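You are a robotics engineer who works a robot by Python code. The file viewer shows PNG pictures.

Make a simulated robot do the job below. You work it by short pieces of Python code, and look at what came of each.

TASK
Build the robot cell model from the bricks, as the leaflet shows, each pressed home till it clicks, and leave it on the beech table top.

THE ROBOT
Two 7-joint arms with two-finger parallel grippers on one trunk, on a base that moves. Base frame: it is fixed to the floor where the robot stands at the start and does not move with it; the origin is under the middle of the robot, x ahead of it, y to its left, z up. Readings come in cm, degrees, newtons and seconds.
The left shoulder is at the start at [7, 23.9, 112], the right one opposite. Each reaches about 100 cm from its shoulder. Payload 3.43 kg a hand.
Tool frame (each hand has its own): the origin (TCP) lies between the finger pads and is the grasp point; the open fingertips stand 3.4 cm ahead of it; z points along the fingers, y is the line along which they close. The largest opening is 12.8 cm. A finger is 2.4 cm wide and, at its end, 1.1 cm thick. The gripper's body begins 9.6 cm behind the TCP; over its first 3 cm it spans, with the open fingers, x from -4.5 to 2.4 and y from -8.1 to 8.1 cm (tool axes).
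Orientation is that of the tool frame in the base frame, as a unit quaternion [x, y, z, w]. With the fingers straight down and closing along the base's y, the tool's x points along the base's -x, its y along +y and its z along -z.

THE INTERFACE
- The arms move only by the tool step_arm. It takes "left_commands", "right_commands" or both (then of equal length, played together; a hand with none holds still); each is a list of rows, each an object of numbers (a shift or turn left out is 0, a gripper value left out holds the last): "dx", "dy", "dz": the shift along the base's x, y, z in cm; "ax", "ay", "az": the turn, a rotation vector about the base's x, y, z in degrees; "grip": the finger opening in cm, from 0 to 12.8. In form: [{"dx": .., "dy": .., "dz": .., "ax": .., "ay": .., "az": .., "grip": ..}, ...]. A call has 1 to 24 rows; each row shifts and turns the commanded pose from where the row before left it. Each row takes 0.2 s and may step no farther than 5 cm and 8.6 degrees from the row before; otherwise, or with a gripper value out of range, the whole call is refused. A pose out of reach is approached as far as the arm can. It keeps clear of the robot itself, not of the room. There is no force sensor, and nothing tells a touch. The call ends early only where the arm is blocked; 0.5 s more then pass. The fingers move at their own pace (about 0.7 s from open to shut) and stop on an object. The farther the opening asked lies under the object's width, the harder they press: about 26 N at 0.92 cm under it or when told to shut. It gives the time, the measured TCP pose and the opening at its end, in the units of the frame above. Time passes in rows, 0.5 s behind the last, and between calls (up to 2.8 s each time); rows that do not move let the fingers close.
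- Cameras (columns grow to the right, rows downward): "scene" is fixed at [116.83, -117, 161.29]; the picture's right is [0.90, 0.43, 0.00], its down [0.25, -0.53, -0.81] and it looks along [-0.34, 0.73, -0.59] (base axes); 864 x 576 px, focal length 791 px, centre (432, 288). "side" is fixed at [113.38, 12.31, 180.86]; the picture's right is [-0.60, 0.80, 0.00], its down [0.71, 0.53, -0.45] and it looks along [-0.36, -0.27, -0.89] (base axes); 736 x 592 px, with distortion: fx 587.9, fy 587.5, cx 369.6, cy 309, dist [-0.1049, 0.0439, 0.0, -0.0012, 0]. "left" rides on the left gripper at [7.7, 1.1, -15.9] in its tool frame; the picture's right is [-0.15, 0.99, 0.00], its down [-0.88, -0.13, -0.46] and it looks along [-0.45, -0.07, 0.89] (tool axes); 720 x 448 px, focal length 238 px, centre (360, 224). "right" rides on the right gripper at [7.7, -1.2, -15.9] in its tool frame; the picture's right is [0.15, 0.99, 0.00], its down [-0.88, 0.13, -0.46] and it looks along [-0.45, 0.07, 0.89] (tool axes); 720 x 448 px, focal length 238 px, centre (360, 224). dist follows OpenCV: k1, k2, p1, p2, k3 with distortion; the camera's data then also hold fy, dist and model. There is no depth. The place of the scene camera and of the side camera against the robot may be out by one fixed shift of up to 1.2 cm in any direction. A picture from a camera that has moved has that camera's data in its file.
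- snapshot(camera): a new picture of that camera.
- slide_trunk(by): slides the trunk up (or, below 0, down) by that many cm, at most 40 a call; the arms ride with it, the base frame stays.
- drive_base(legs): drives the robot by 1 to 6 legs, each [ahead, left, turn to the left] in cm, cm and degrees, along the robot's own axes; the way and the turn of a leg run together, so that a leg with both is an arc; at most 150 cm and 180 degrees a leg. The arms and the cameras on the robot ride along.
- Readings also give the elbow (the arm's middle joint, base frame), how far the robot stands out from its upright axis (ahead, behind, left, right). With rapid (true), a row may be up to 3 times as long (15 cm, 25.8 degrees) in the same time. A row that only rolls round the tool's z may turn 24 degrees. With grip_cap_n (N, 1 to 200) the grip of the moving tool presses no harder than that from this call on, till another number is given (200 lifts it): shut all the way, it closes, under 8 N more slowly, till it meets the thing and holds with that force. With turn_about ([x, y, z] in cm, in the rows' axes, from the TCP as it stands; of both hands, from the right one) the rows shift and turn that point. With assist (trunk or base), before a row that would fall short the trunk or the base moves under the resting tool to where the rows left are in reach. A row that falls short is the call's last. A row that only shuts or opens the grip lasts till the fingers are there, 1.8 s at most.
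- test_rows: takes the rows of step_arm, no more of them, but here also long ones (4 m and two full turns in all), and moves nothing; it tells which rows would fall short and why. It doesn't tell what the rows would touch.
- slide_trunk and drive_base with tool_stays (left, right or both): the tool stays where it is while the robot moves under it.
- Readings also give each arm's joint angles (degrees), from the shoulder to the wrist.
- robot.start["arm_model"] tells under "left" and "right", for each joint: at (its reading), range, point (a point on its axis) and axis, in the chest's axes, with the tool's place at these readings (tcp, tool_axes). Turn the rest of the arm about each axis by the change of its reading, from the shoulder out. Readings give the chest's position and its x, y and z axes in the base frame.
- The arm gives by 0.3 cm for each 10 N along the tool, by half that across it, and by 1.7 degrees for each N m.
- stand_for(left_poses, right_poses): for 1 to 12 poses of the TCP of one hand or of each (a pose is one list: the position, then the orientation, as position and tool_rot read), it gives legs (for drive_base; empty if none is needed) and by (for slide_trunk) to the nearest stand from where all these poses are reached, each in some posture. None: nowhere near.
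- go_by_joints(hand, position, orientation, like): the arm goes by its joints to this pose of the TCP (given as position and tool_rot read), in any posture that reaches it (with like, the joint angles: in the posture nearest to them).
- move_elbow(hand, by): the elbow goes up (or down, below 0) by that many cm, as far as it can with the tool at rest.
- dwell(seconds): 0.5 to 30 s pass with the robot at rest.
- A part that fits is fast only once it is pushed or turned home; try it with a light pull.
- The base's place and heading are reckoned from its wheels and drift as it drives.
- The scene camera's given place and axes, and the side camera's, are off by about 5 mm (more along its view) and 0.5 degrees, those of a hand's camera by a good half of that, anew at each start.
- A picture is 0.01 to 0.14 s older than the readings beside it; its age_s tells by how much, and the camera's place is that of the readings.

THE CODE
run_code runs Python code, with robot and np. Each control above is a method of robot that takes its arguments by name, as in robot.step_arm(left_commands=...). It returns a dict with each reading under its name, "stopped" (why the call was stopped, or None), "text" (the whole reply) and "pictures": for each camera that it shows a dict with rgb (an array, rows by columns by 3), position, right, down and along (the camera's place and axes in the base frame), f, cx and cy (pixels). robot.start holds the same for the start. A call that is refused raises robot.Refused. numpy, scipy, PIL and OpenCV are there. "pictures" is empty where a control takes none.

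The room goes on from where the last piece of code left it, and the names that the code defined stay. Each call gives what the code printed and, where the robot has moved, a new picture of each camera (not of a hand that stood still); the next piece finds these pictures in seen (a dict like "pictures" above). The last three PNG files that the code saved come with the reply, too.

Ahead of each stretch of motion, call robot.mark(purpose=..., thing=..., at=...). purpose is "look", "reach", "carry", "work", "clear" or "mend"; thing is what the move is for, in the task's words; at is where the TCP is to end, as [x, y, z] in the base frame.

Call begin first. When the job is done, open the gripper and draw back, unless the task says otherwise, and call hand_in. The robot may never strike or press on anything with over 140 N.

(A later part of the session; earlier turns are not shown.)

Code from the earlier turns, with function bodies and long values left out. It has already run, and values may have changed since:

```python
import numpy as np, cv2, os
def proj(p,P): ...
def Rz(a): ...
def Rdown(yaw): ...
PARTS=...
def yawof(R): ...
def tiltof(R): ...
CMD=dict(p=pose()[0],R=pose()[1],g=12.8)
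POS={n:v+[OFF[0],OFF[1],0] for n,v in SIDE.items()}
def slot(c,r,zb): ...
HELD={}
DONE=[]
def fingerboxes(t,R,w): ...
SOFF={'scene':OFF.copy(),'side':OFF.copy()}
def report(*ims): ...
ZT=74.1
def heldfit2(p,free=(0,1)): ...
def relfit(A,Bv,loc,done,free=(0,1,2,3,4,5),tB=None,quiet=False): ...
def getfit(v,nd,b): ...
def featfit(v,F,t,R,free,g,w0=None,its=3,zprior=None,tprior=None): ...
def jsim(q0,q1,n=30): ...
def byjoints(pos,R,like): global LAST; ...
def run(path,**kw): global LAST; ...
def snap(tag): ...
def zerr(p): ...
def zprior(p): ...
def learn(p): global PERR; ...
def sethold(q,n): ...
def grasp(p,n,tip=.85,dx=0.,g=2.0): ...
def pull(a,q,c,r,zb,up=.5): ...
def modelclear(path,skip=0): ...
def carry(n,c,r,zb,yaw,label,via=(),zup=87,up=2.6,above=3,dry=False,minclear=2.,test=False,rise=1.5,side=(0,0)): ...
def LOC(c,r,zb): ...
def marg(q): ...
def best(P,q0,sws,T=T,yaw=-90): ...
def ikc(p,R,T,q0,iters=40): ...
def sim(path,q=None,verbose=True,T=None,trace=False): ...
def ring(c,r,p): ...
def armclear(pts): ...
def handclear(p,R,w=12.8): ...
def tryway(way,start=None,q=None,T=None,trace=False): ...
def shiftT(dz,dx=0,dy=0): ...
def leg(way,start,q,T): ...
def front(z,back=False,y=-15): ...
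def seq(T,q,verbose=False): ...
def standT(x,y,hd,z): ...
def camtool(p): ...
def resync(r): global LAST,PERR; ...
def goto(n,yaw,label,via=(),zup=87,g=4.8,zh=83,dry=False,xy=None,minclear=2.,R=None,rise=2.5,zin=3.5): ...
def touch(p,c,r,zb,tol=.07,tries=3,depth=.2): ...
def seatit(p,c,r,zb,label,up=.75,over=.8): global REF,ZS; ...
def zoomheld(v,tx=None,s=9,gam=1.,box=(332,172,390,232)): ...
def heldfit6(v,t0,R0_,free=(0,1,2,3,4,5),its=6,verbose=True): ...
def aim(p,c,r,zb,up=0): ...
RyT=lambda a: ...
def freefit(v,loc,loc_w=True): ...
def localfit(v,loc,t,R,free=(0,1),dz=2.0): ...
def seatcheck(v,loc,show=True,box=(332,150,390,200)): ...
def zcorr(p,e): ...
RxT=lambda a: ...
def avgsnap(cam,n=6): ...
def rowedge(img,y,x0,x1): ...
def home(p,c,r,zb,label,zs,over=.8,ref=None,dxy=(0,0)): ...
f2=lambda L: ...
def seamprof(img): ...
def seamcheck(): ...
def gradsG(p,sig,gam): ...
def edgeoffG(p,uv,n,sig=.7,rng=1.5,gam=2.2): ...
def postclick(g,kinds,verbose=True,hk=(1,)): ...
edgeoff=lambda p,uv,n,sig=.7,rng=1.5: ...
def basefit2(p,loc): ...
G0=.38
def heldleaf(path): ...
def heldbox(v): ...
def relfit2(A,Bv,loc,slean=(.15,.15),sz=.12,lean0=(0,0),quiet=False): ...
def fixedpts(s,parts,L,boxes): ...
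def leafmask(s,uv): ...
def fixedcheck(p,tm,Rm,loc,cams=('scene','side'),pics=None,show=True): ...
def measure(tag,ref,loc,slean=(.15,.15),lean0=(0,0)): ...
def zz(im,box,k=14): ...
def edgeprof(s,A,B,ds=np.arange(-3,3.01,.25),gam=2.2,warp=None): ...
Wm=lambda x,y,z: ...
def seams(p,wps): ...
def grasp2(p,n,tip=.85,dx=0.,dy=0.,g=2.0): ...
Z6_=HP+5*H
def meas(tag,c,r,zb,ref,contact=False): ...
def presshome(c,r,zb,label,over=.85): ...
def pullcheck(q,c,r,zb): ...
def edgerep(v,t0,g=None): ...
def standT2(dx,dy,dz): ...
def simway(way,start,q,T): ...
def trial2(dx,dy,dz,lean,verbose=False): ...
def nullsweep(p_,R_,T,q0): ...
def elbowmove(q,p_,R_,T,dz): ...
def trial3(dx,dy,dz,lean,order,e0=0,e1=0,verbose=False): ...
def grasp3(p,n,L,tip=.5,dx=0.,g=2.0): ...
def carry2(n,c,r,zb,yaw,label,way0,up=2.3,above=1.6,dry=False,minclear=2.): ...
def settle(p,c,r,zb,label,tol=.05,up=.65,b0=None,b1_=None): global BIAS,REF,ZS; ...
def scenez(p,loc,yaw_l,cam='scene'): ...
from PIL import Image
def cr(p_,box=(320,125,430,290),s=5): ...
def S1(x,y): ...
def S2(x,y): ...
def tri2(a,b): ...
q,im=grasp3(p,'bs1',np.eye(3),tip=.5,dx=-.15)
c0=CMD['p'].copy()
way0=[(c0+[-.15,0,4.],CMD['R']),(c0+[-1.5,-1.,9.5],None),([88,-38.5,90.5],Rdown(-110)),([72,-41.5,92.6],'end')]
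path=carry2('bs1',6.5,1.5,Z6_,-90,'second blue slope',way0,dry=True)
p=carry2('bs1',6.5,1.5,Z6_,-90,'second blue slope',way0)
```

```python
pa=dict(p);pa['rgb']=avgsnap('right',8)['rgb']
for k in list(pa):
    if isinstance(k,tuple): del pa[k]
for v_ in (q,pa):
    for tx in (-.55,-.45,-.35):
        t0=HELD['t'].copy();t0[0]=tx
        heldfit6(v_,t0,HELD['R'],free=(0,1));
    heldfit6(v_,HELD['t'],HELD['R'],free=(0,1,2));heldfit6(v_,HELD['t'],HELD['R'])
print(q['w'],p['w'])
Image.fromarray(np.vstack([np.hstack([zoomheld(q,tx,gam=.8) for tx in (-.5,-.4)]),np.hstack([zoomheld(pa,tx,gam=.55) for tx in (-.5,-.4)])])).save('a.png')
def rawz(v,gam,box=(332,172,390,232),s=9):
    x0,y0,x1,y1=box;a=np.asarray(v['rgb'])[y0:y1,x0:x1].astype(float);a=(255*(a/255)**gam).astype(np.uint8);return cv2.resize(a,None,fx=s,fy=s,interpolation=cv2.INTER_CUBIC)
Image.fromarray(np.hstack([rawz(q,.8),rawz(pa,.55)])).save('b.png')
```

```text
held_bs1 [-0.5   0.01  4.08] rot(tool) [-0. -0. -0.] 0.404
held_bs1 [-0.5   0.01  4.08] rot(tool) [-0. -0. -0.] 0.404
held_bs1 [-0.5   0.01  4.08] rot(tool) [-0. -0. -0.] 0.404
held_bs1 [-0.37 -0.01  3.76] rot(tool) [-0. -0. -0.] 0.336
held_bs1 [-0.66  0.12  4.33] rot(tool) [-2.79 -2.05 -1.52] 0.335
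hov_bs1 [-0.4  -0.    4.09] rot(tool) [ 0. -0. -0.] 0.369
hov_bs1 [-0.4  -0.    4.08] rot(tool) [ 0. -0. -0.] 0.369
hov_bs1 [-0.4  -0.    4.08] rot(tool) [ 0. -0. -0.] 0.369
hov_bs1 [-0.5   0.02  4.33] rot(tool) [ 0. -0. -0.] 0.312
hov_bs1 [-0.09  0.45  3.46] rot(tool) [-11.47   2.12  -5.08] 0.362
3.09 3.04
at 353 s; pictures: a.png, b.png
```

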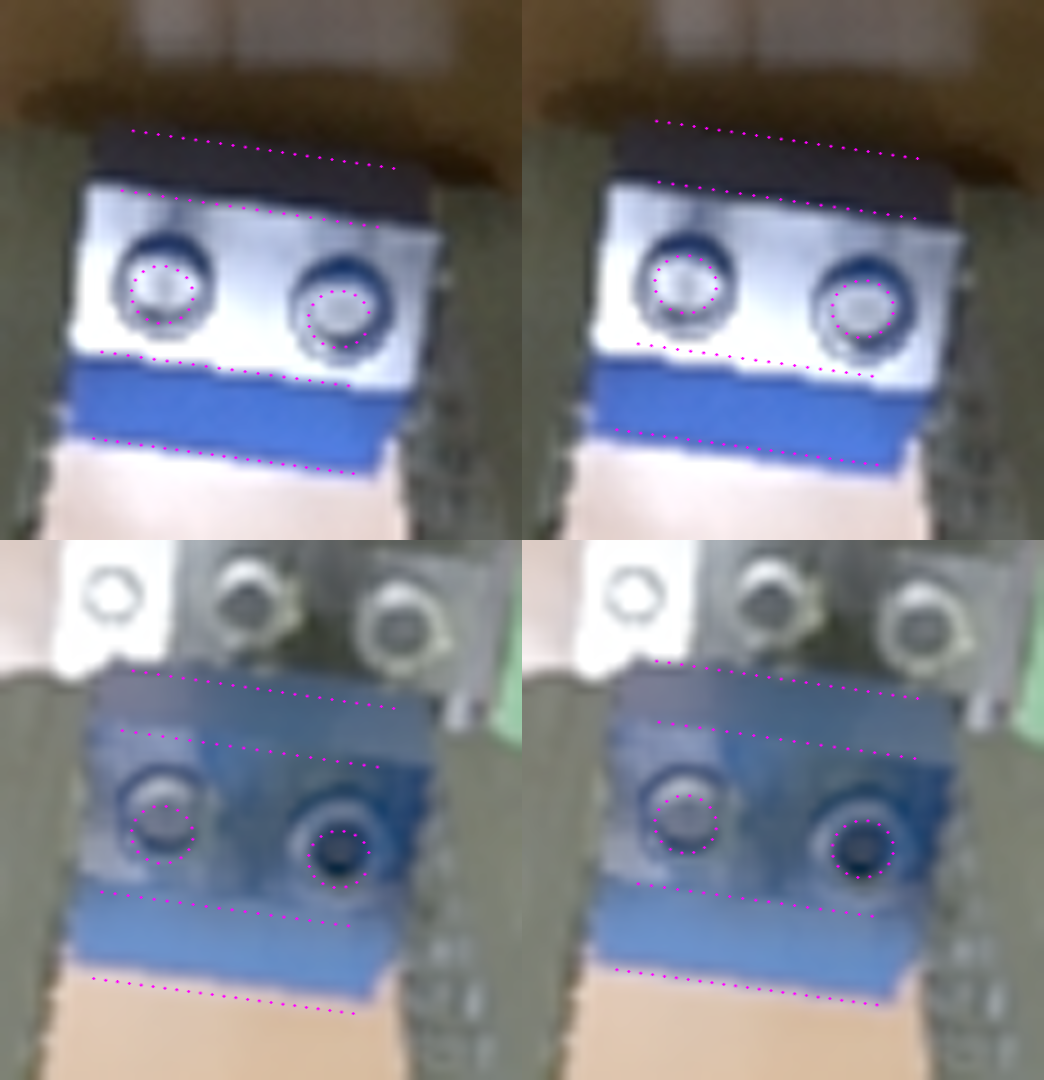

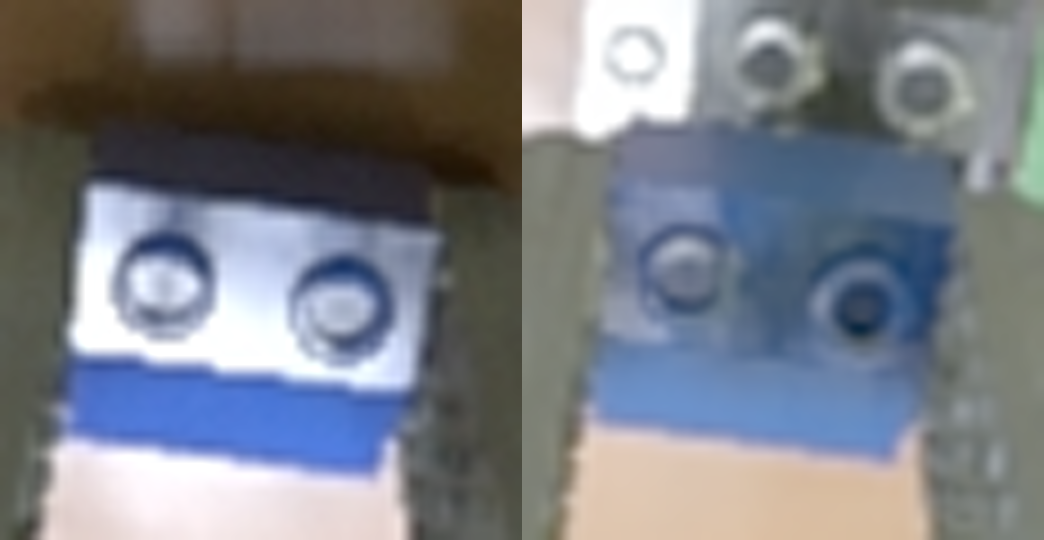

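```python
HELD['t']=np.array([-.41,0.,4.10])
c_,r_=6.5,1.5;loc=LOC(c_,r_,Z6_)
BIAS=np.array([0,-.04,0.]);REF=p
a,R=aim(p,c_,r_,Z6_,.9);z0=CMD['p'][2];g=CMD['g']
run([(np.r_[a[:2],z0+(a[2]-z0)*f],R,g) for f in(.4,.75,.95,1)]);p=meas('low',c_,r_,Z6_,REF)
heldfit2(p)
im=scenez(p,loc,180);report(im)
```

```text
t353.7 pos [ 64.09 -40.88  89.23] err [-0.19 -0.03 -0.1 ] yaw -90.3 w 3.04 q [  40  111 -119  126 -146   22    2] sw 76
   low cam-cmd [-0.15  0.07  0.2 ] tilt [ 1.08 -0.22]
     fit [0.   0.   1.09] tracked [0.02 0.   1.09] -> [0.01 0.04] gap 1.09 yaw 0.24 lean [ 0.92 -0.54] z 74.11
   in hand [-0.41  0.    4.1 ] moved [ 0.  0. -0.] 0.34
shift px [-0.2   0.43] J [[5.71, 3.49, -0.53], [1.79, -3.79, -5.18]] hand-camera d [0.   0.   1.09]
   if y -0.04 -> x -0.01 gap 1.03
   if y 0 -> x -0.04 gap 1.0
   if y 0.05 -> x -0.07 gap 0.95
   if y 0.1 -> x -0.11 gap 0.9
at 354 s; pictures: scene, right, side, a.png
```

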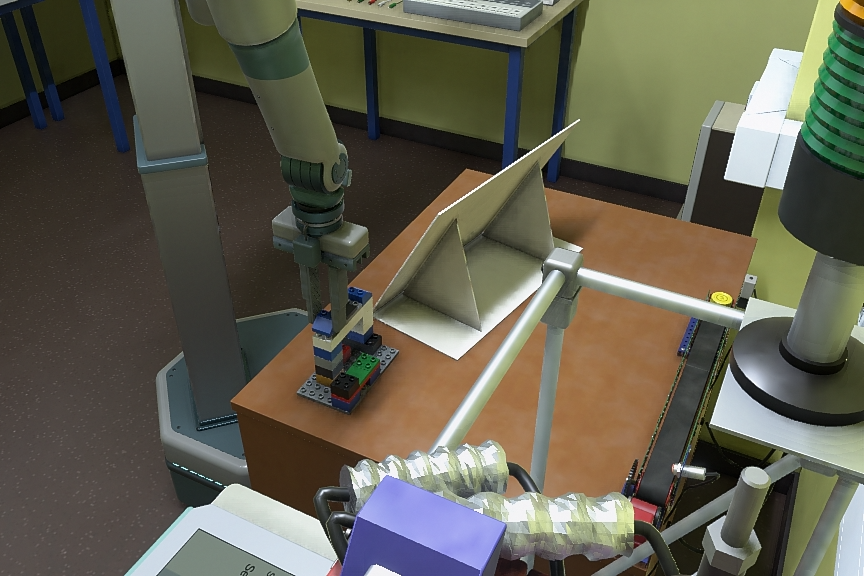

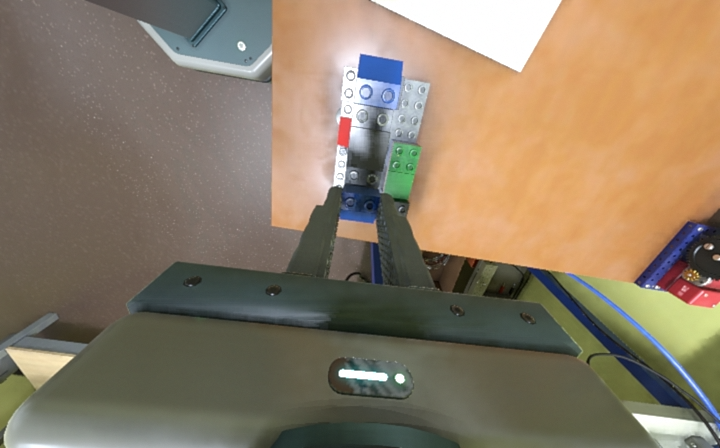

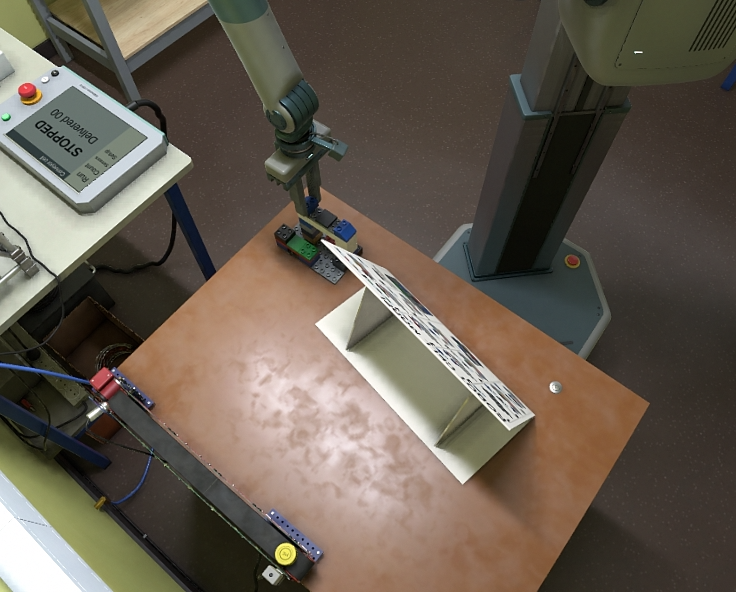

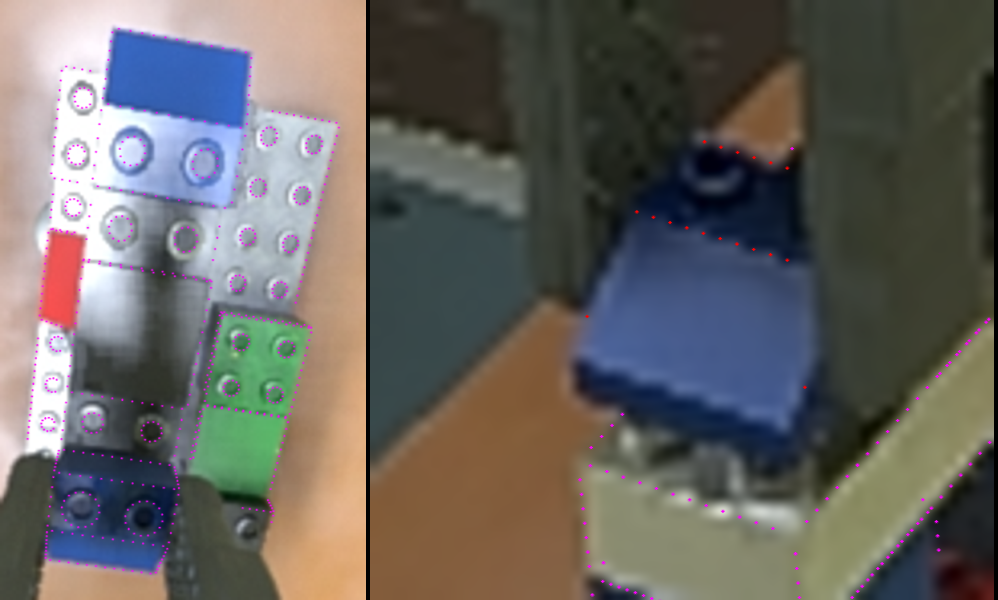

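```python
def scenelip(p,loc):
    tm,Rm=p['fit3'];parts=[(n,sh,tm+Rm@t,Rm@Rz(a)) for n,sh,t,a in [('base',PARTS['base'][0],np.zeros(3),0)]+DONE];hb=heldbox(p);L=parts+[hb];boxes=fingerboxes(p['t'],p['R'],p['w']+.1)
    s=avgsnap('scene',8);s['position']=np.array(s['position'],float)+SOFF['scene']
    for k in('right','down','along'): s[k]=np.array(s[k],float)
    W,T=fixedpts(s,parts,L,boxes);m=W[:,2]>ZT+7.5;W,T=W[m],T[m]
    uv=proj(s,W);tt=proj(s,W+.02*T)-uv;tt/=np.linalg.norm(tt,axis=1)[:,None];n=np.stack([tt[:,1],-tt[:,0]],1)
    best=max((np.sqrt(edgeoff(s,uv+[dx,dy],n,rng=.2)[1]).sum(),dx,dy) for dx in np.arange(-2.5,2.6,.5) for dy in np.arange(-2.5,2.6,.5));a=np.array(best[1:])
    for it in range(6):
        d,g,ok=edgeoff(s,uv+a,n,rng=1.);w=(ok*np.minimum(g/12,1))**2/(1+(d/.4)**2);a=a+np.linalg.solve(n.T@(n*w[:,None])+1e-3*np.eye(2),n.T@(w*d))
    Wh,Th=fixedpts(s,[hb],L,boxes);uh=proj(s,Wh)+a
    x0,y0=np.floor(uh.mean(0)-[22,20]).astype(int);k=18;im=cv2.resize((255*(s['rgb'][y0:y0+50,x0:x0+52]/255)**.8).astype(np.uint8),None,fx=k,fy=k,interpolation=cv2.INTER_CUBIC)
    for P,col in(((uv+a)[::1],(255,0,255)),(uh[::1],(255,0,0))):
        for x,y in P: cv2.circle(im,(int(((x-x0+.5)*k-.5)*16),int(((y-y0+.5)*k-.5)*16)),20,col,-1,cv2.LINE_AA,4)
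    return im
Image.fromarray(scenelip(p,loc)).save('a.png')
```

```text
at 354 s; pictures: a.png
```

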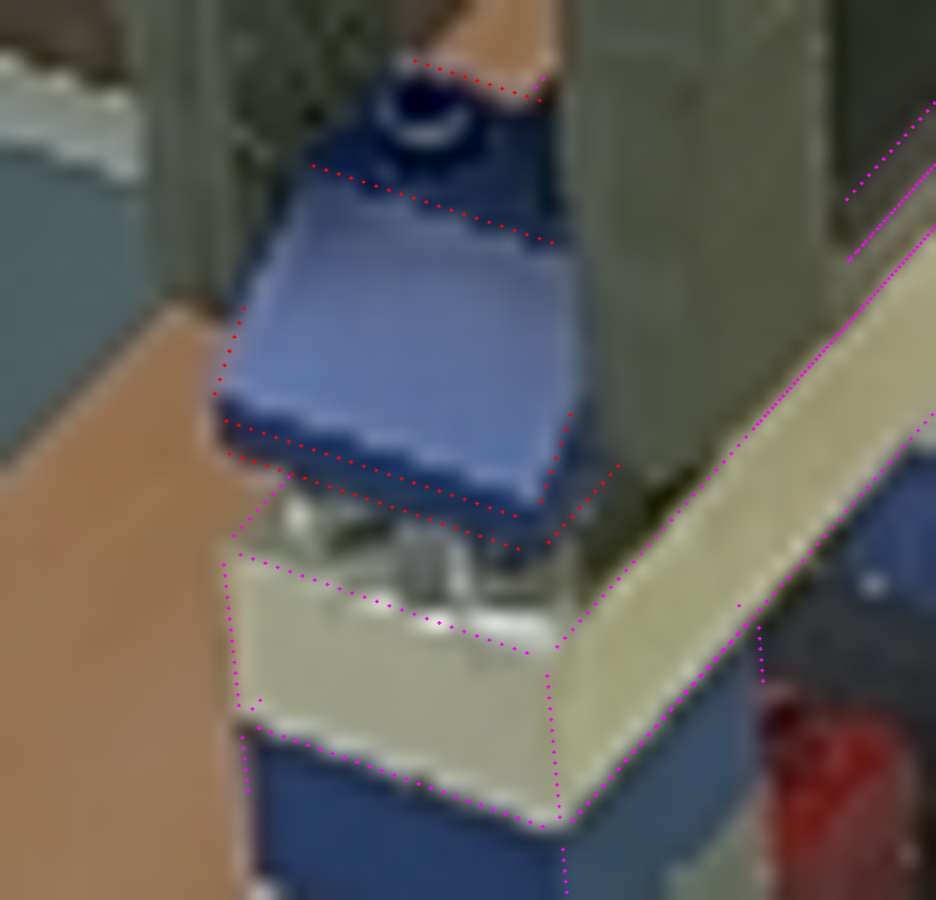

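```python
gap=.5*(p['gap']+1.03)
ZS=CMD['p'][2]-gap;xy=CMD['p'][:2]-.5*p['dm'][:2];z0=CMD['p'][2];R=CMD['R'];g=CMD['g']
BIAS=np.zeros(3)
run([(np.r_[xy,z],R,g) for z in np.linspace(z0-.1,ZS+.2,4)]);p=meas('touch',c_,r_,Z6_,REF,contact=True)
heldfit2(p);im=scenez(p,loc,180);report(cv2.resize(scenelip(p,loc),None,fx=.66,fy=.66,interpolation=cv2.INTER_AREA))
```

```text
t355.0 pos [ 64.07 -41.01  88.8 ] err [-0.2  -0.14  0.33] yaw -90.3 w 3.04 q [  41  110 -120  125 -147   23    3] sw 76
   touch cam-cmd [-0.06 -0.14  0.55] tilt [1.08 0.13]
     fit [ 0.17 -0.02  0.53] tracked [ 0.17 -0.01  0.54] -> [ 0.17 -0.05] gap 0.54 yaw 0.1 lean [-0.05 -1.24] z 74.22
   in hand [-0.4  -0.01  4.1 ] moved [ 0.01 -0.01  0.  ] 0.37
shift px [-0.32  0.41] J [[5.71, 3.49, -0.53], [1.8, -3.81, -5.16]] hand-camera d [ 0.17 -0.02  0.53]
   if y -0.04 -> x 0.12 gap 0.45
   if y 0 -> x 0.09 gap 0.42
   if y 0.05 -> x 0.05 gap 0.37
   if y 0.1 -> x 0.02 gap 0.32
at 355 s; pictures: scene, right, side, a.png
```

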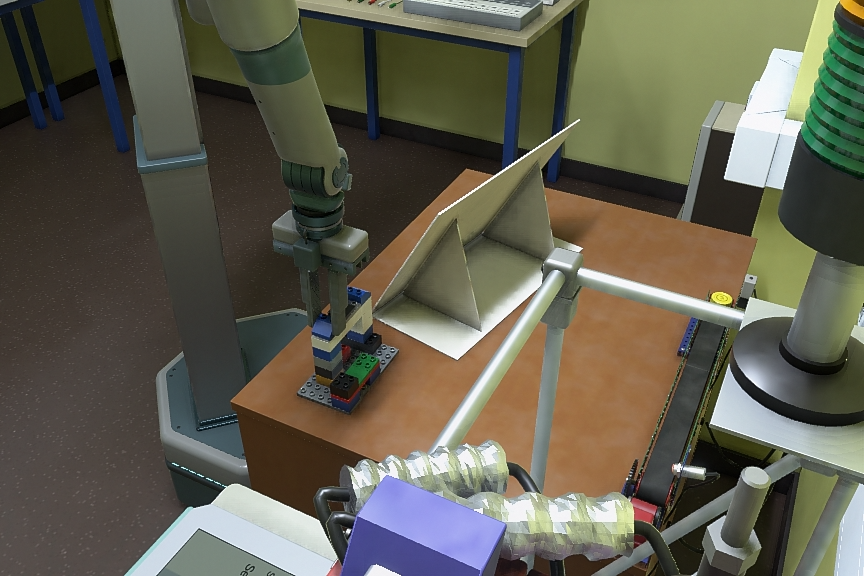

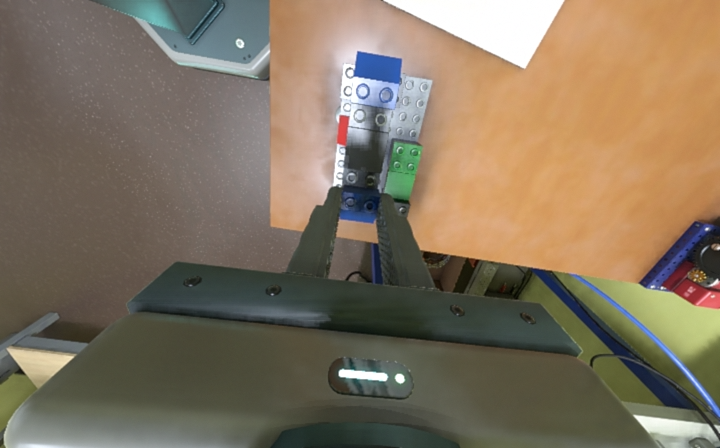

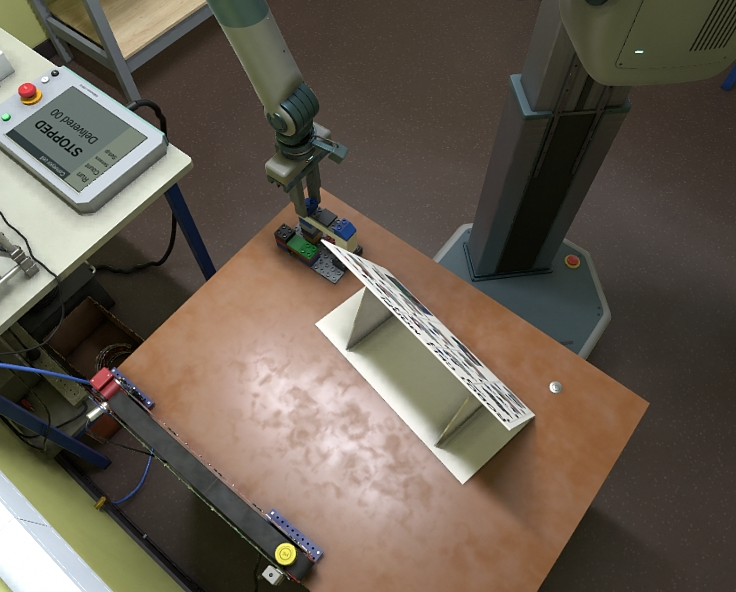

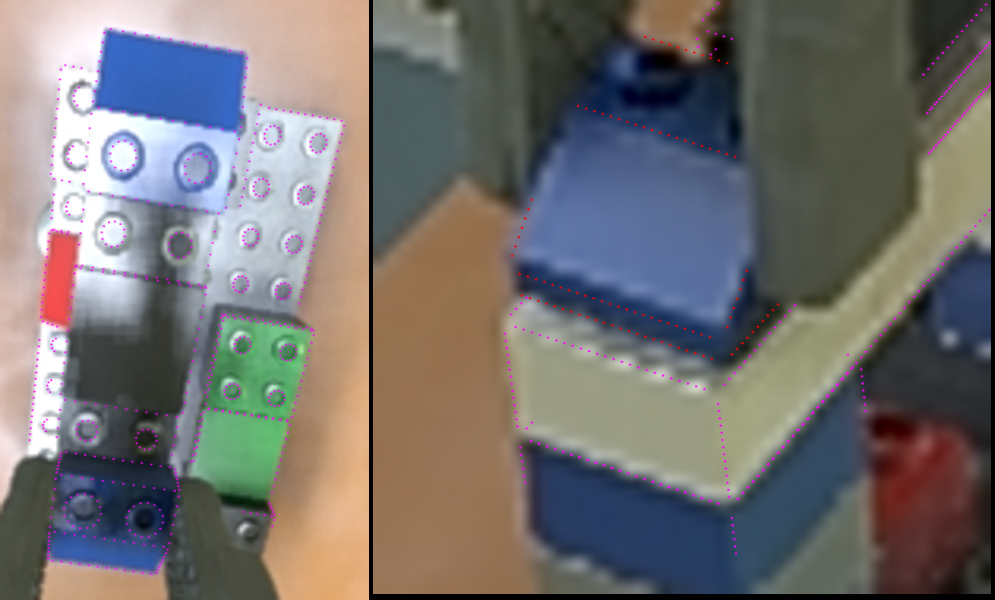

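```python
ptouch1=p
R=Rdown(yawof(CMD['R']))@RxT(0.1)@RyT(0);g=CMD['g']
print(tiltof(CMD['R']),tiltof(R))
R=CMD['R']
c0=CMD['p'].copy();xy=c0[:2]+[-.25,0.]
run([(np.r_[c0[:2],ZS+.6],R,g),(np.r_[xy,ZS+.85],R,g),(np.r_[xy,ZS+.75],R,g)]);p=meas('low',c_,r_,Z6_,REF)
heldfit2(p);im=scenez(p,loc,180);report(cv2.resize(scenelip(p,loc),None,fx=.66,fy=.66,interpolation=cv2.INTER_AREA))
```

```text
[ 0.6  -0.01] [ 0.1 -0. ]
t356.1 pos [ 64.02 -40.93  89.08] err [-0.   -0.06  0.06] yaw -90.3 w 3.04 q [  40  110 -120  126 -147   23    3] sw 76
   low cam-cmd [ 0.2  -0.15  0.12] tilt [ 1.2  -0.18]
     fit [-0.13 -0.05  0.73] tracked [-0.11 -0.05  0.72] -> [-0.12 -0.05] gap 0.72 yaw 0.16 lean [ 1.07 -0.59] z 74.08
   in hand [-0.4 -0.   4.1] moved [ 0.01 -0.    0.  ] 0.38
shift px [-0.35  0.35] J [[5.71, 3.49, -0.53], [1.8, -3.81, -5.16]] hand-camera d [-0.13 -0.05  0.73]
   if y -0.04 -> x -0.21 gap 0.63
   if y 0 -> x -0.23 gap 0.59
   if y 0.05 -> x -0.27 gap 0.54
   if y 0.1 -> x -0.3 gap 0.49
at 356 s; pictures: scene, side, a.png
```

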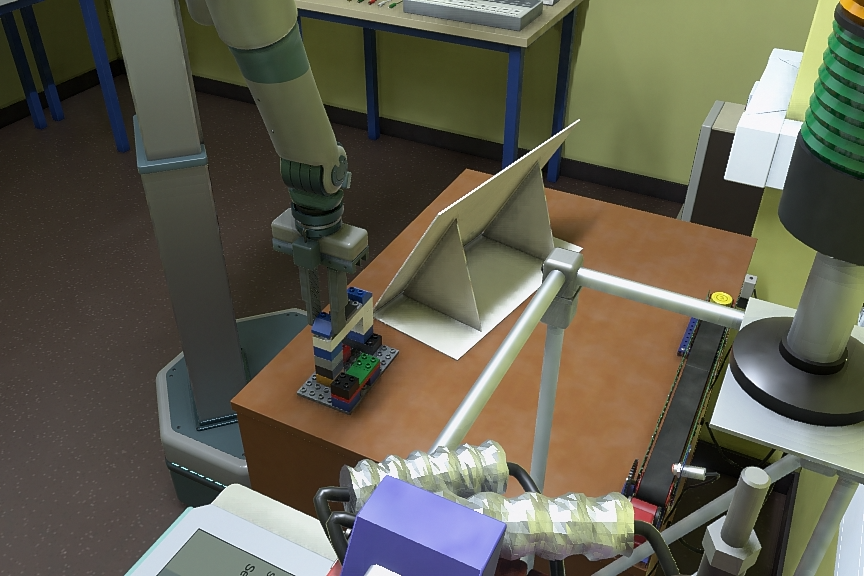

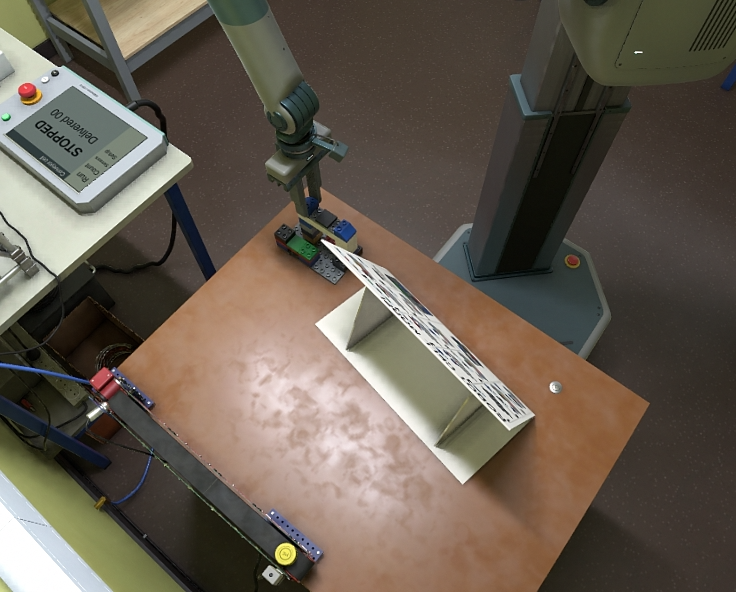

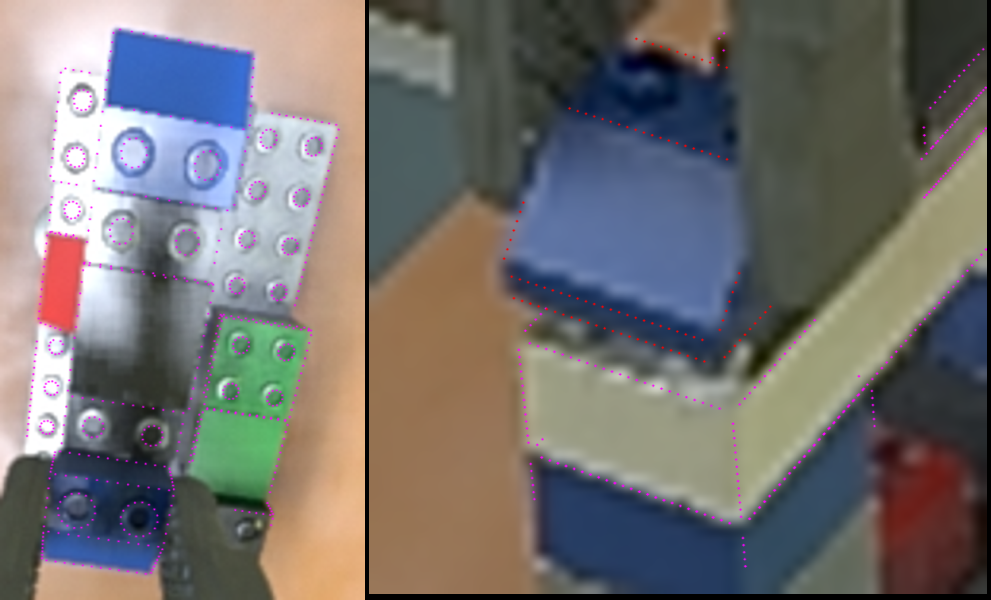

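```python
xy=CMD['p'][:2].copy();z0=CMD['p'][2]
run([(np.r_[xy,z],R,g) for z in np.linspace(z0-.1,ZS+.2,4)]);p=meas('touch',c_,r_,Z6_,REF,contact=True)
heldfit2(p);im=scenez(p,loc,180);report(cv2.resize(scenelip(p,loc),None,fx=.66,fy=.66,interpolation=cv2.INTER_AREA))
```

```text
t357.2 pos [ 63.94 -40.94  88.81] err [-0.08 -0.07  0.34] yaw -90.3 w 3.04 q [  42  110 -121  125 -148   23    4] sw 76
   touch cam-cmd [-0.05 -0.01  0.5 ] tilt [0.88 0.17]
     fit [-0.1  -0.04  0.57] tracked [-0.09 -0.04  0.55] -> [-0.09 -0.08] gap 0.56 yaw 0.12 lean [ 0.24 -1.16] z 74.13
   in hand [-0.4 -0.   4.1] moved [ 0.01 -0.    0.  ] 0.41
shift px [-0.33  0.51] J [[5.7, 3.49, -0.53], [1.79, -3.8, -5.15]] hand-camera d [-0.1  -0.04  0.57]
   if y -0.04 -> x -0.17 gap 0.44
   if y 0 -> x -0.2 gap 0.4
   if y 0.05 -> x -0.24 gap 0.35
   if y 0.1 -> x -0.27 gap 0.3
at 357 s; pictures: scene, side, a.png
```

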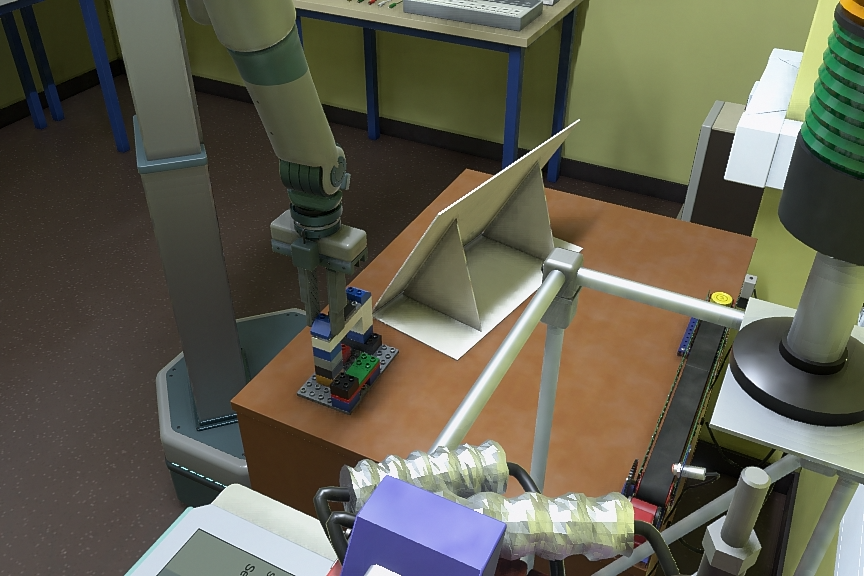

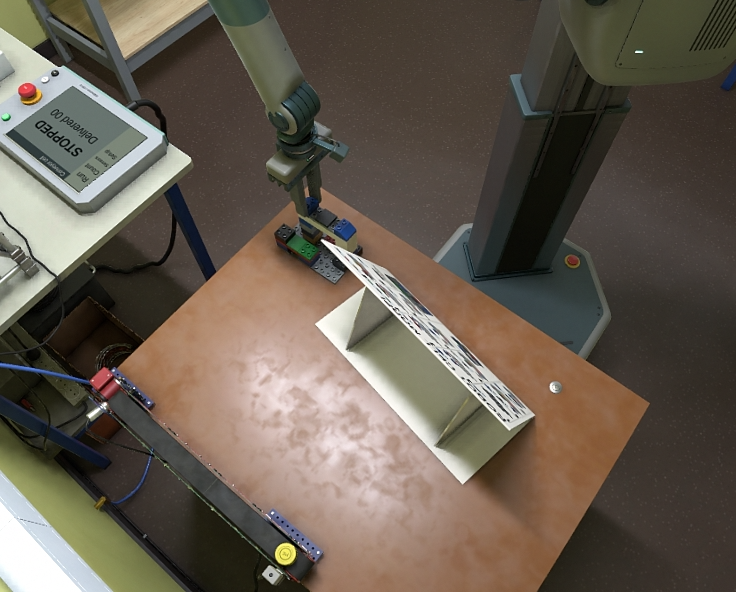

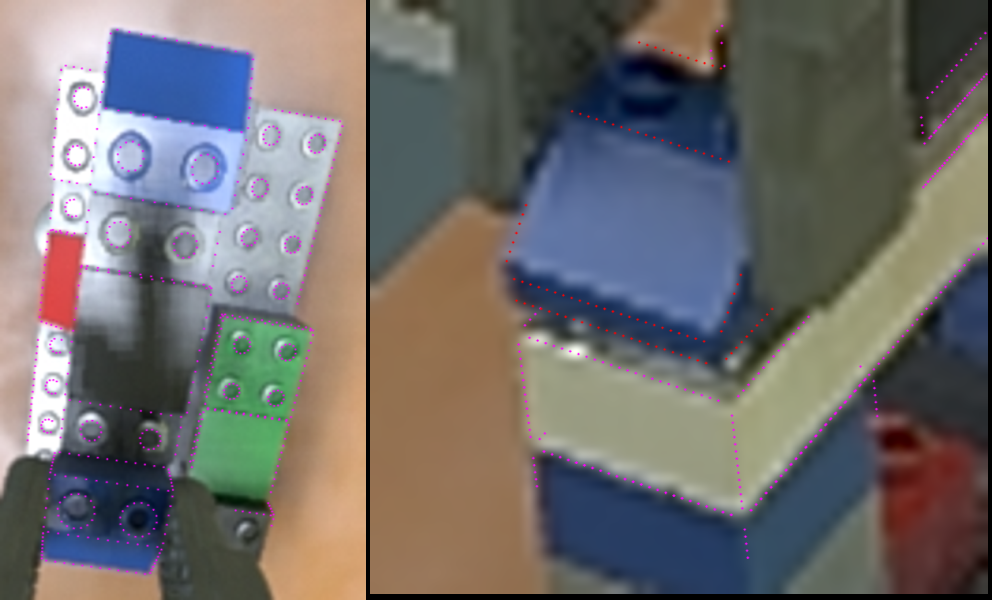

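```python
ptouch2=p;print(G0)
c0=CMD['p'].copy();xy=c0[:2]+[.11,0.]
run([(np.r_[c0[:2],ZS+.6],R,g),(np.r_[xy,ZS+.72],R,g),(np.r_[xy+[0,.2],ZS+.7],R,g),(np.r_[xy+[0,.36],ZS+.68],R,g)]);p=meas('low',c_,r_,Z6_,REF)
print('model was',ptouch2['fit3'][0],'now',p['fit3'][0],POS['base'])
heldfit2(p);im=scenez(p,loc,180);report(cv2.resize(scenelip(p,loc),None,fx=.66,fy=.66,interpolation=cv2.INTER_AREA))
```

```text
0.38
t358.3 pos [ 64.19 -40.56  89.02] err [ 0.06 -0.05  0.07] yaw -90.3 w 3.04 q [  41  110 -120  126 -146   23    3] sw 75
   low cam-cmd [ 0.09 -0.    0.15] tilt [ 1.14 -0.04]
     fit [-0.11  0.03  0.67] tracked [-0.13  0.28  0.71] -> [-0.12  0.15] gap 0.69 yaw -0.04 lean [ 1.02 -0.56] z 74.1
model was [ 65.6  -37.87  74.13] now [ 65.68 -37.66  74.1 ] [ 65.68 -37.66  89.69]
   in hand [-0.4  -0.01  4.1 ] moved [ 0.01 -0.01  0.  ] 0.42
shift px [-0.29  0.62] J [[5.7, 3.47, -0.52], [1.79, -3.79, -5.15]] hand-camera d [-0.11  0.03  0.67]
   if y -0.04 -> x -0.12 gap 0.6
   if y 0 -> x -0.15 gap 0.56
   if y 0.05 -> x -0.19 gap 0.51
   if y 0.1 -> x -0.22 gap 0.46
at 358 s; pictures: scene, right, side, a.png
```

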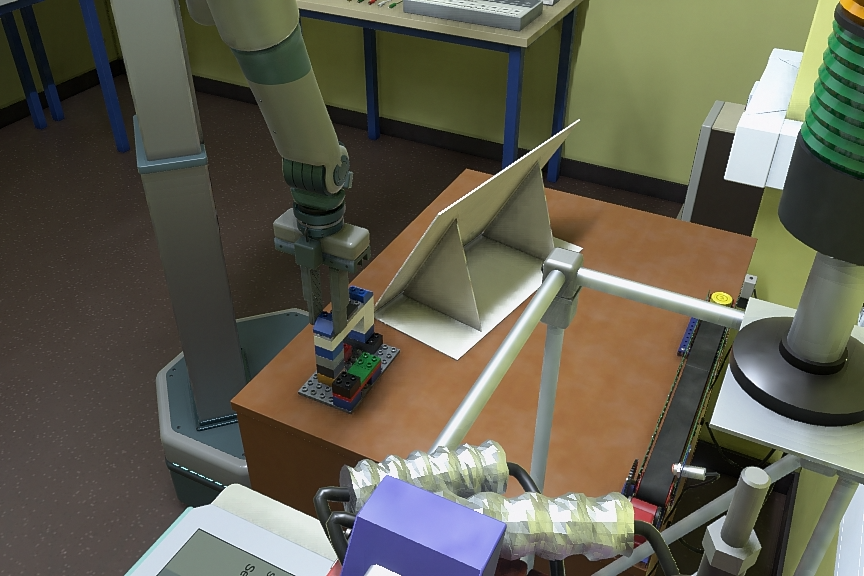

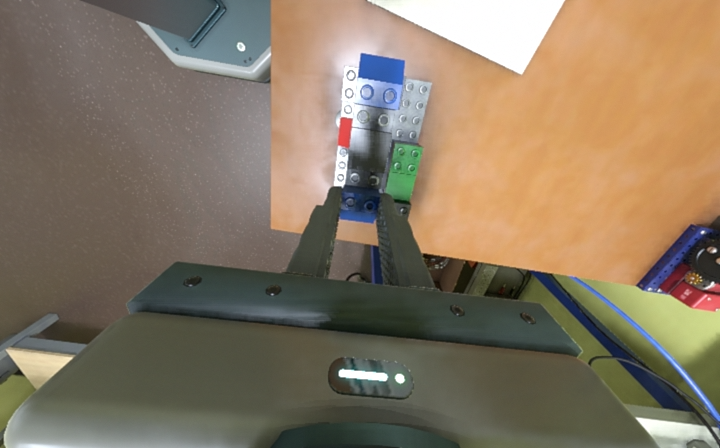

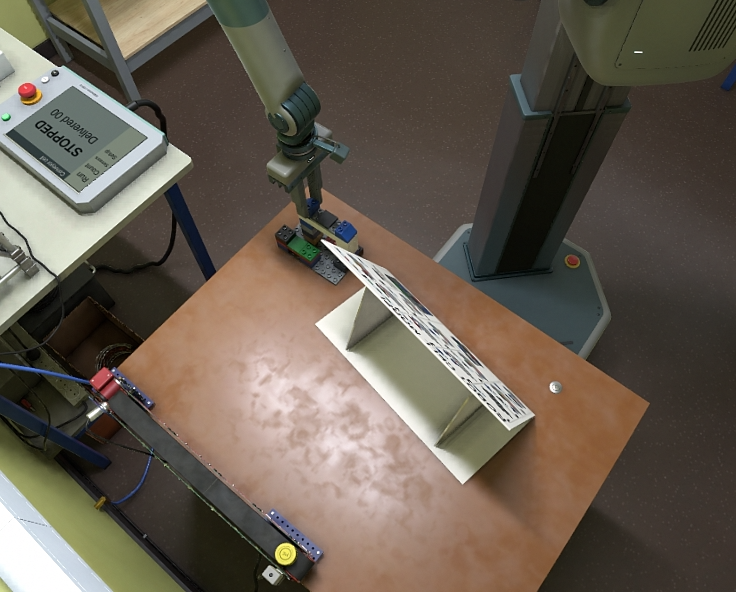

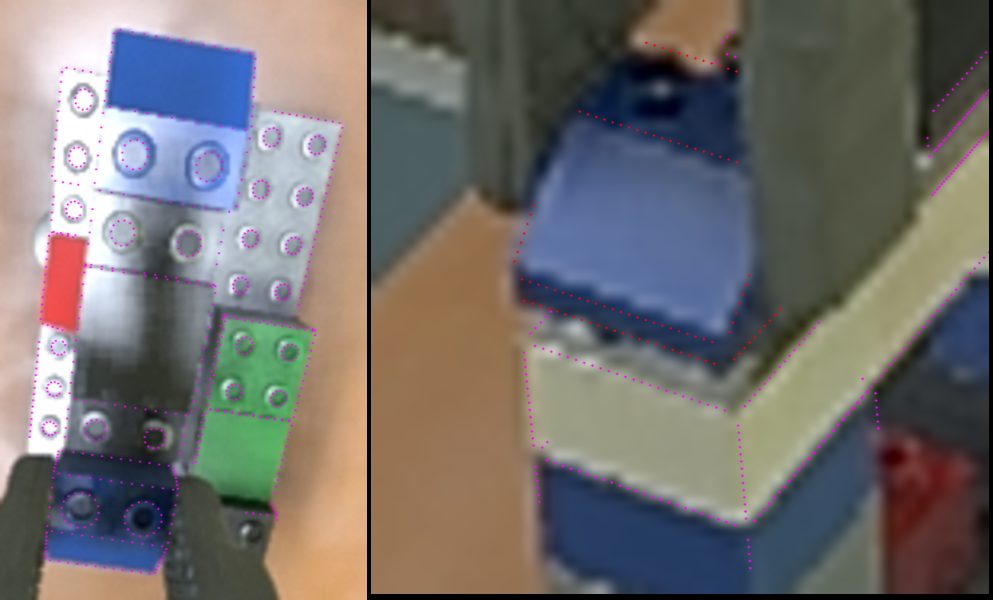

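```python
REF=p
c0=CMD['p'].copy();xy=c0[:2]+[.14,-.1];z0=c0[2]
run([(np.r_[c0[:2]+[0,-.12],z0],R,g),(np.r_[xy,z0],R,g)]+[(np.r_[xy,z],R,g) for z in np.linspace(z0-.05,ZS+.25,4)]);p=meas('touch',c_,r_,Z6_,REF,contact=False)
heldfit2(p);im=scenez(p,loc,180);report(cv2.resize(scenelip(p,loc),None,fx=.66,fy=.66,interpolation=cv2.INTER_AREA))
```

```text
t359.7 pos [ 64.07 -40.56  88.71] err [-0.2   0.05  0.19] yaw -90.3 w 3.04 q [  41  110 -120  125 -147   23    4] sw 75
   touch cam-cmd [ 0.12 -0.09  0.3 ] tilt [ 1.18 -0.03]
     fit [ 0.   -0.02  0.46] tracked [-0.   -0.01  0.47] -> [-0.   -0.02] gap 0.46 yaw -0.07 lean [ 0.65 -0.95] z 74.07
   in hand [-0.39 -0.01  4.1 ] moved [ 0.02 -0.01  0.  ] 0.33
shift px [-0.39  0.48] J [[5.7, 3.47, -0.52], [1.79, -3.8, -5.14]] hand-camera d [ 0.   -0.02  0.46]
   if y -0.04 -> x -0.06 gap 0.35
   if y 0 -> x -0.09 gap 0.32
   if y 0.05 -> x -0.13 gap 0.27
   if y 0.1 -> x -0.16 gap 0.22
at 360 s; pictures: scene, side, a.png
```

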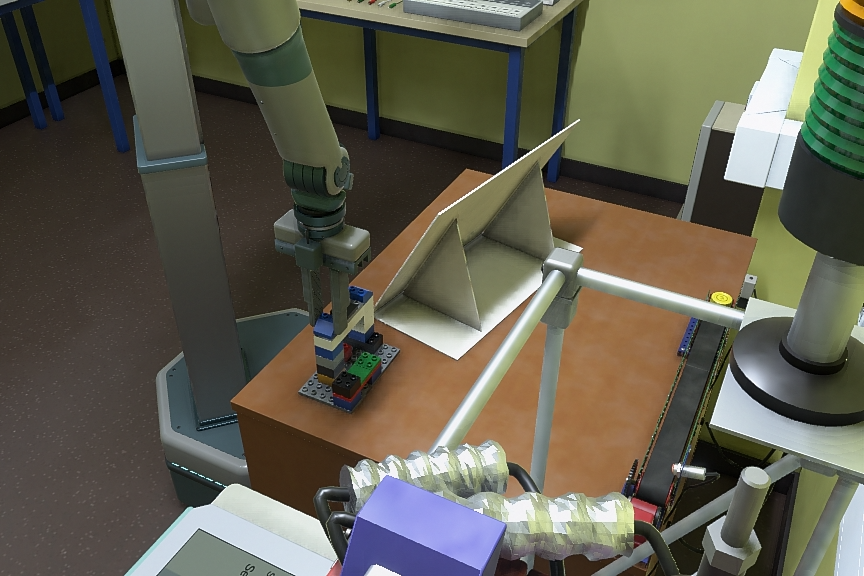

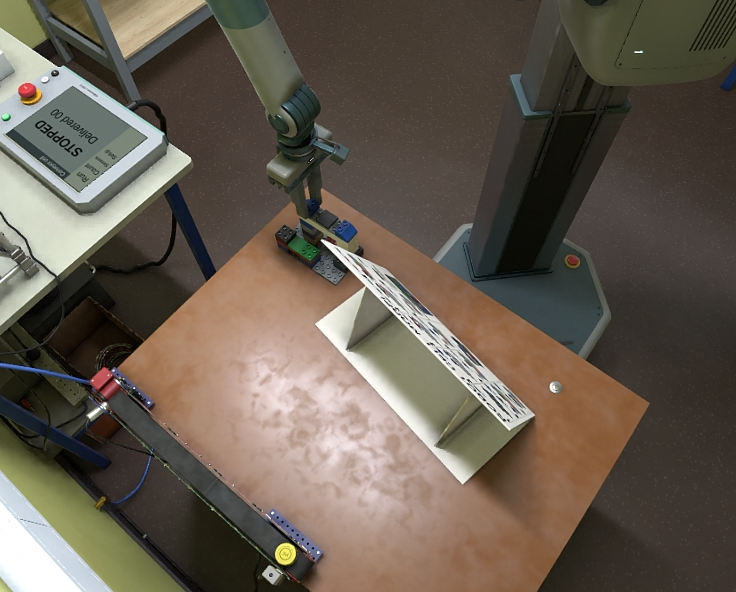

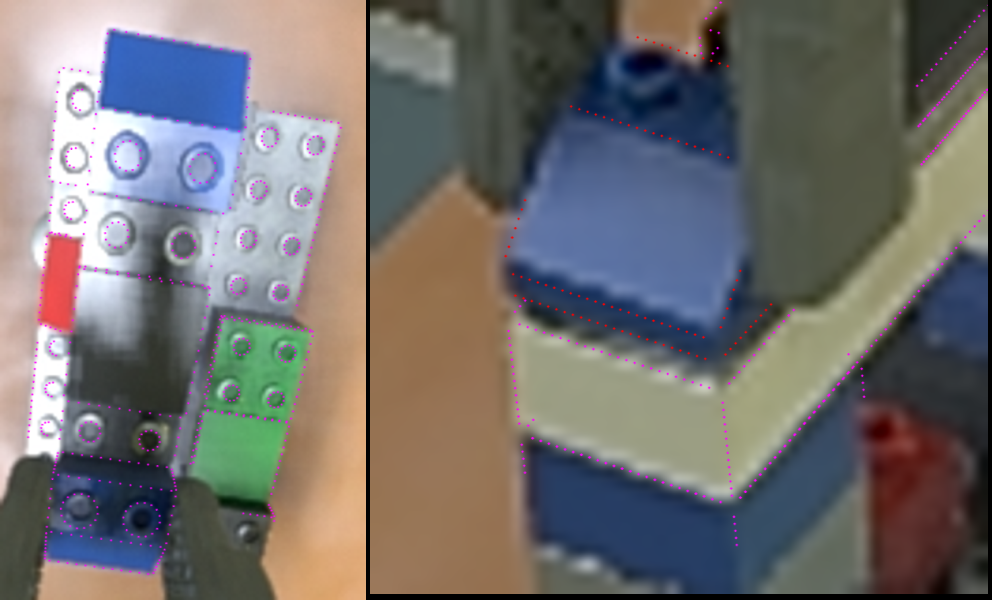

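```python
q=presshome(c_,r_,Z6_,'second blue slope',over=.75)
print(q['gap'],q['slip'])
report(cv2.resize(scenelip(q,loc),None,fx=.66,fy=.66,interpolation=cv2.INTER_AREA))
```

```text
t360.7 pos [ 64.13 -40.72  88.4 ] err [-0.14 -0.11  0.88] yaw -90.4 w 3.04 q [  42  109 -122  125 -148   23    4] sw 76
   press cam-cmd [-0.12 -0.08  1.  ] tilt [0.84 0.05]
     fit [-0.   -0.01  0.1 ] tracked [-0.02 -0.    0.13] -> [-0.01 -0.01] gap 0.11 yaw -0.05 lean [-0.01 -1.47] z 74.17
   in hand [-0.41 -0.    4.1 ] moved [-0. -0.  0.] 0.43
0.11421835711212935 0.0010980364335658743
at 361 s; pictures: scene, right, side, a.png
```

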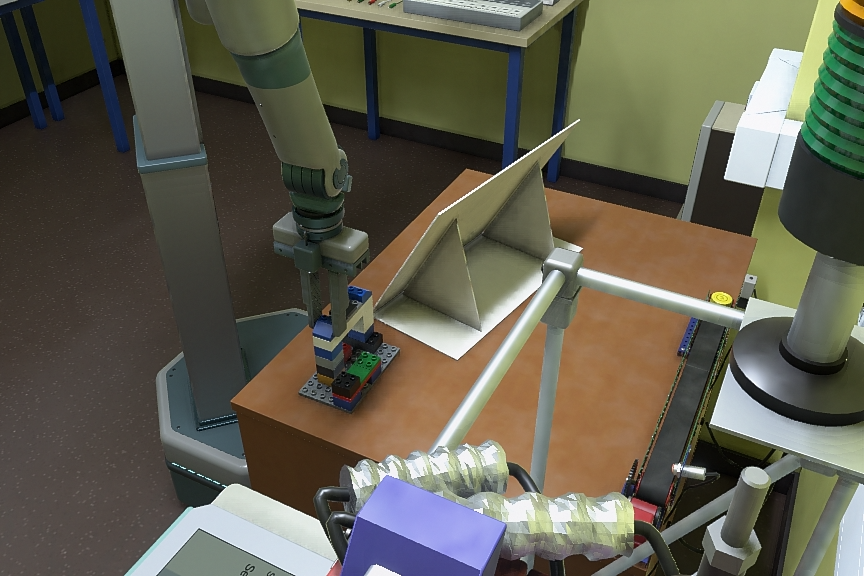

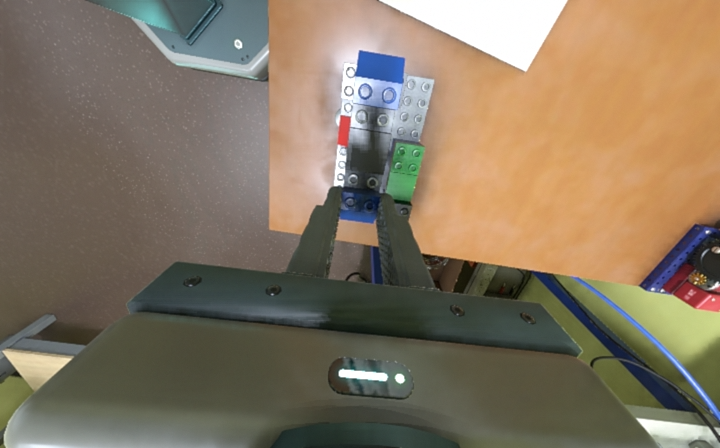

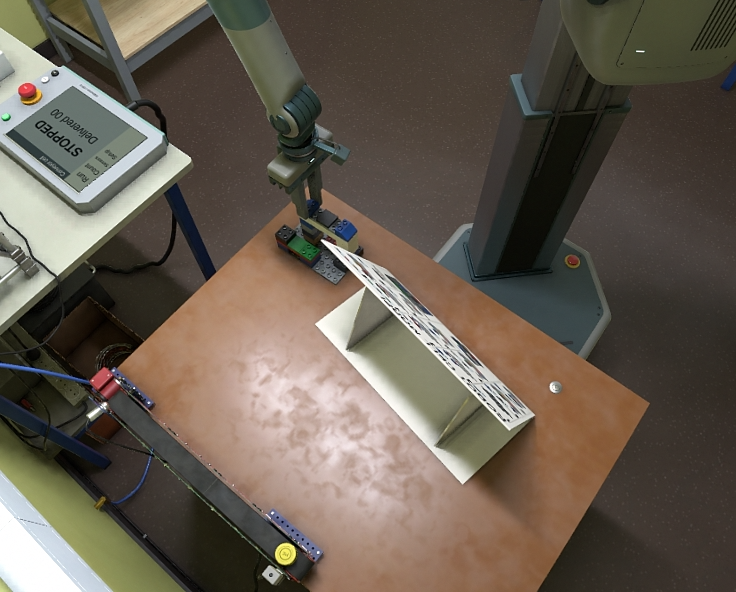

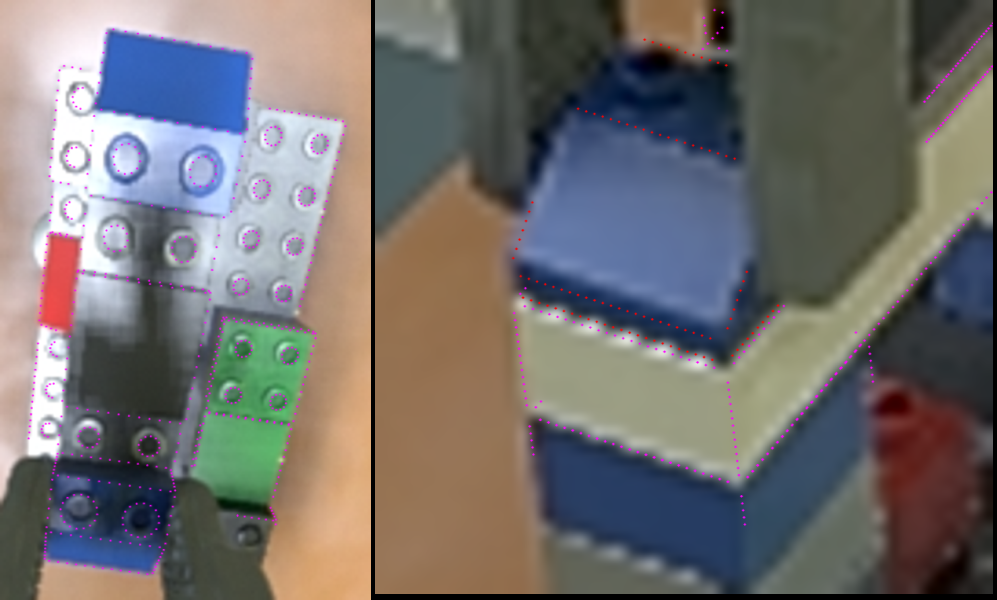

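```python
seat,ok=pullcheck(q,c_,r_,Z6_)
q2=snap('pull2')
Image.fromarray(np.hstack([cr(q,(325,40,445,235),4),cr(q2,(325,40,445,235),4),cr({'rgb':np.clip(128+2*(q['rgb'].astype(float)-q2['rgb']),0,255).astype(np.uint8)},(325,40,445,235),4)])).save('b.png')
```

```text
t361.6 pos [ 64.24 -40.45  88.91] err [-0.03  0.16 -0.03] yaw -90.3 w 3.04 q [  41  110 -120  126 -146   23    3] sw 75
   pull cam-cmd [0.12 0.06 0.07] tilt [ 1.03 -0.06]
     hand rose 0.5 model rose 0.47 gap 0.11 HOLDS
   pull2 cam-cmd [0.12 0.06 0.07] tilt [ 1.03 -0.06]
at 362 s; pictures: scene, right, side, a.png, b.png
```

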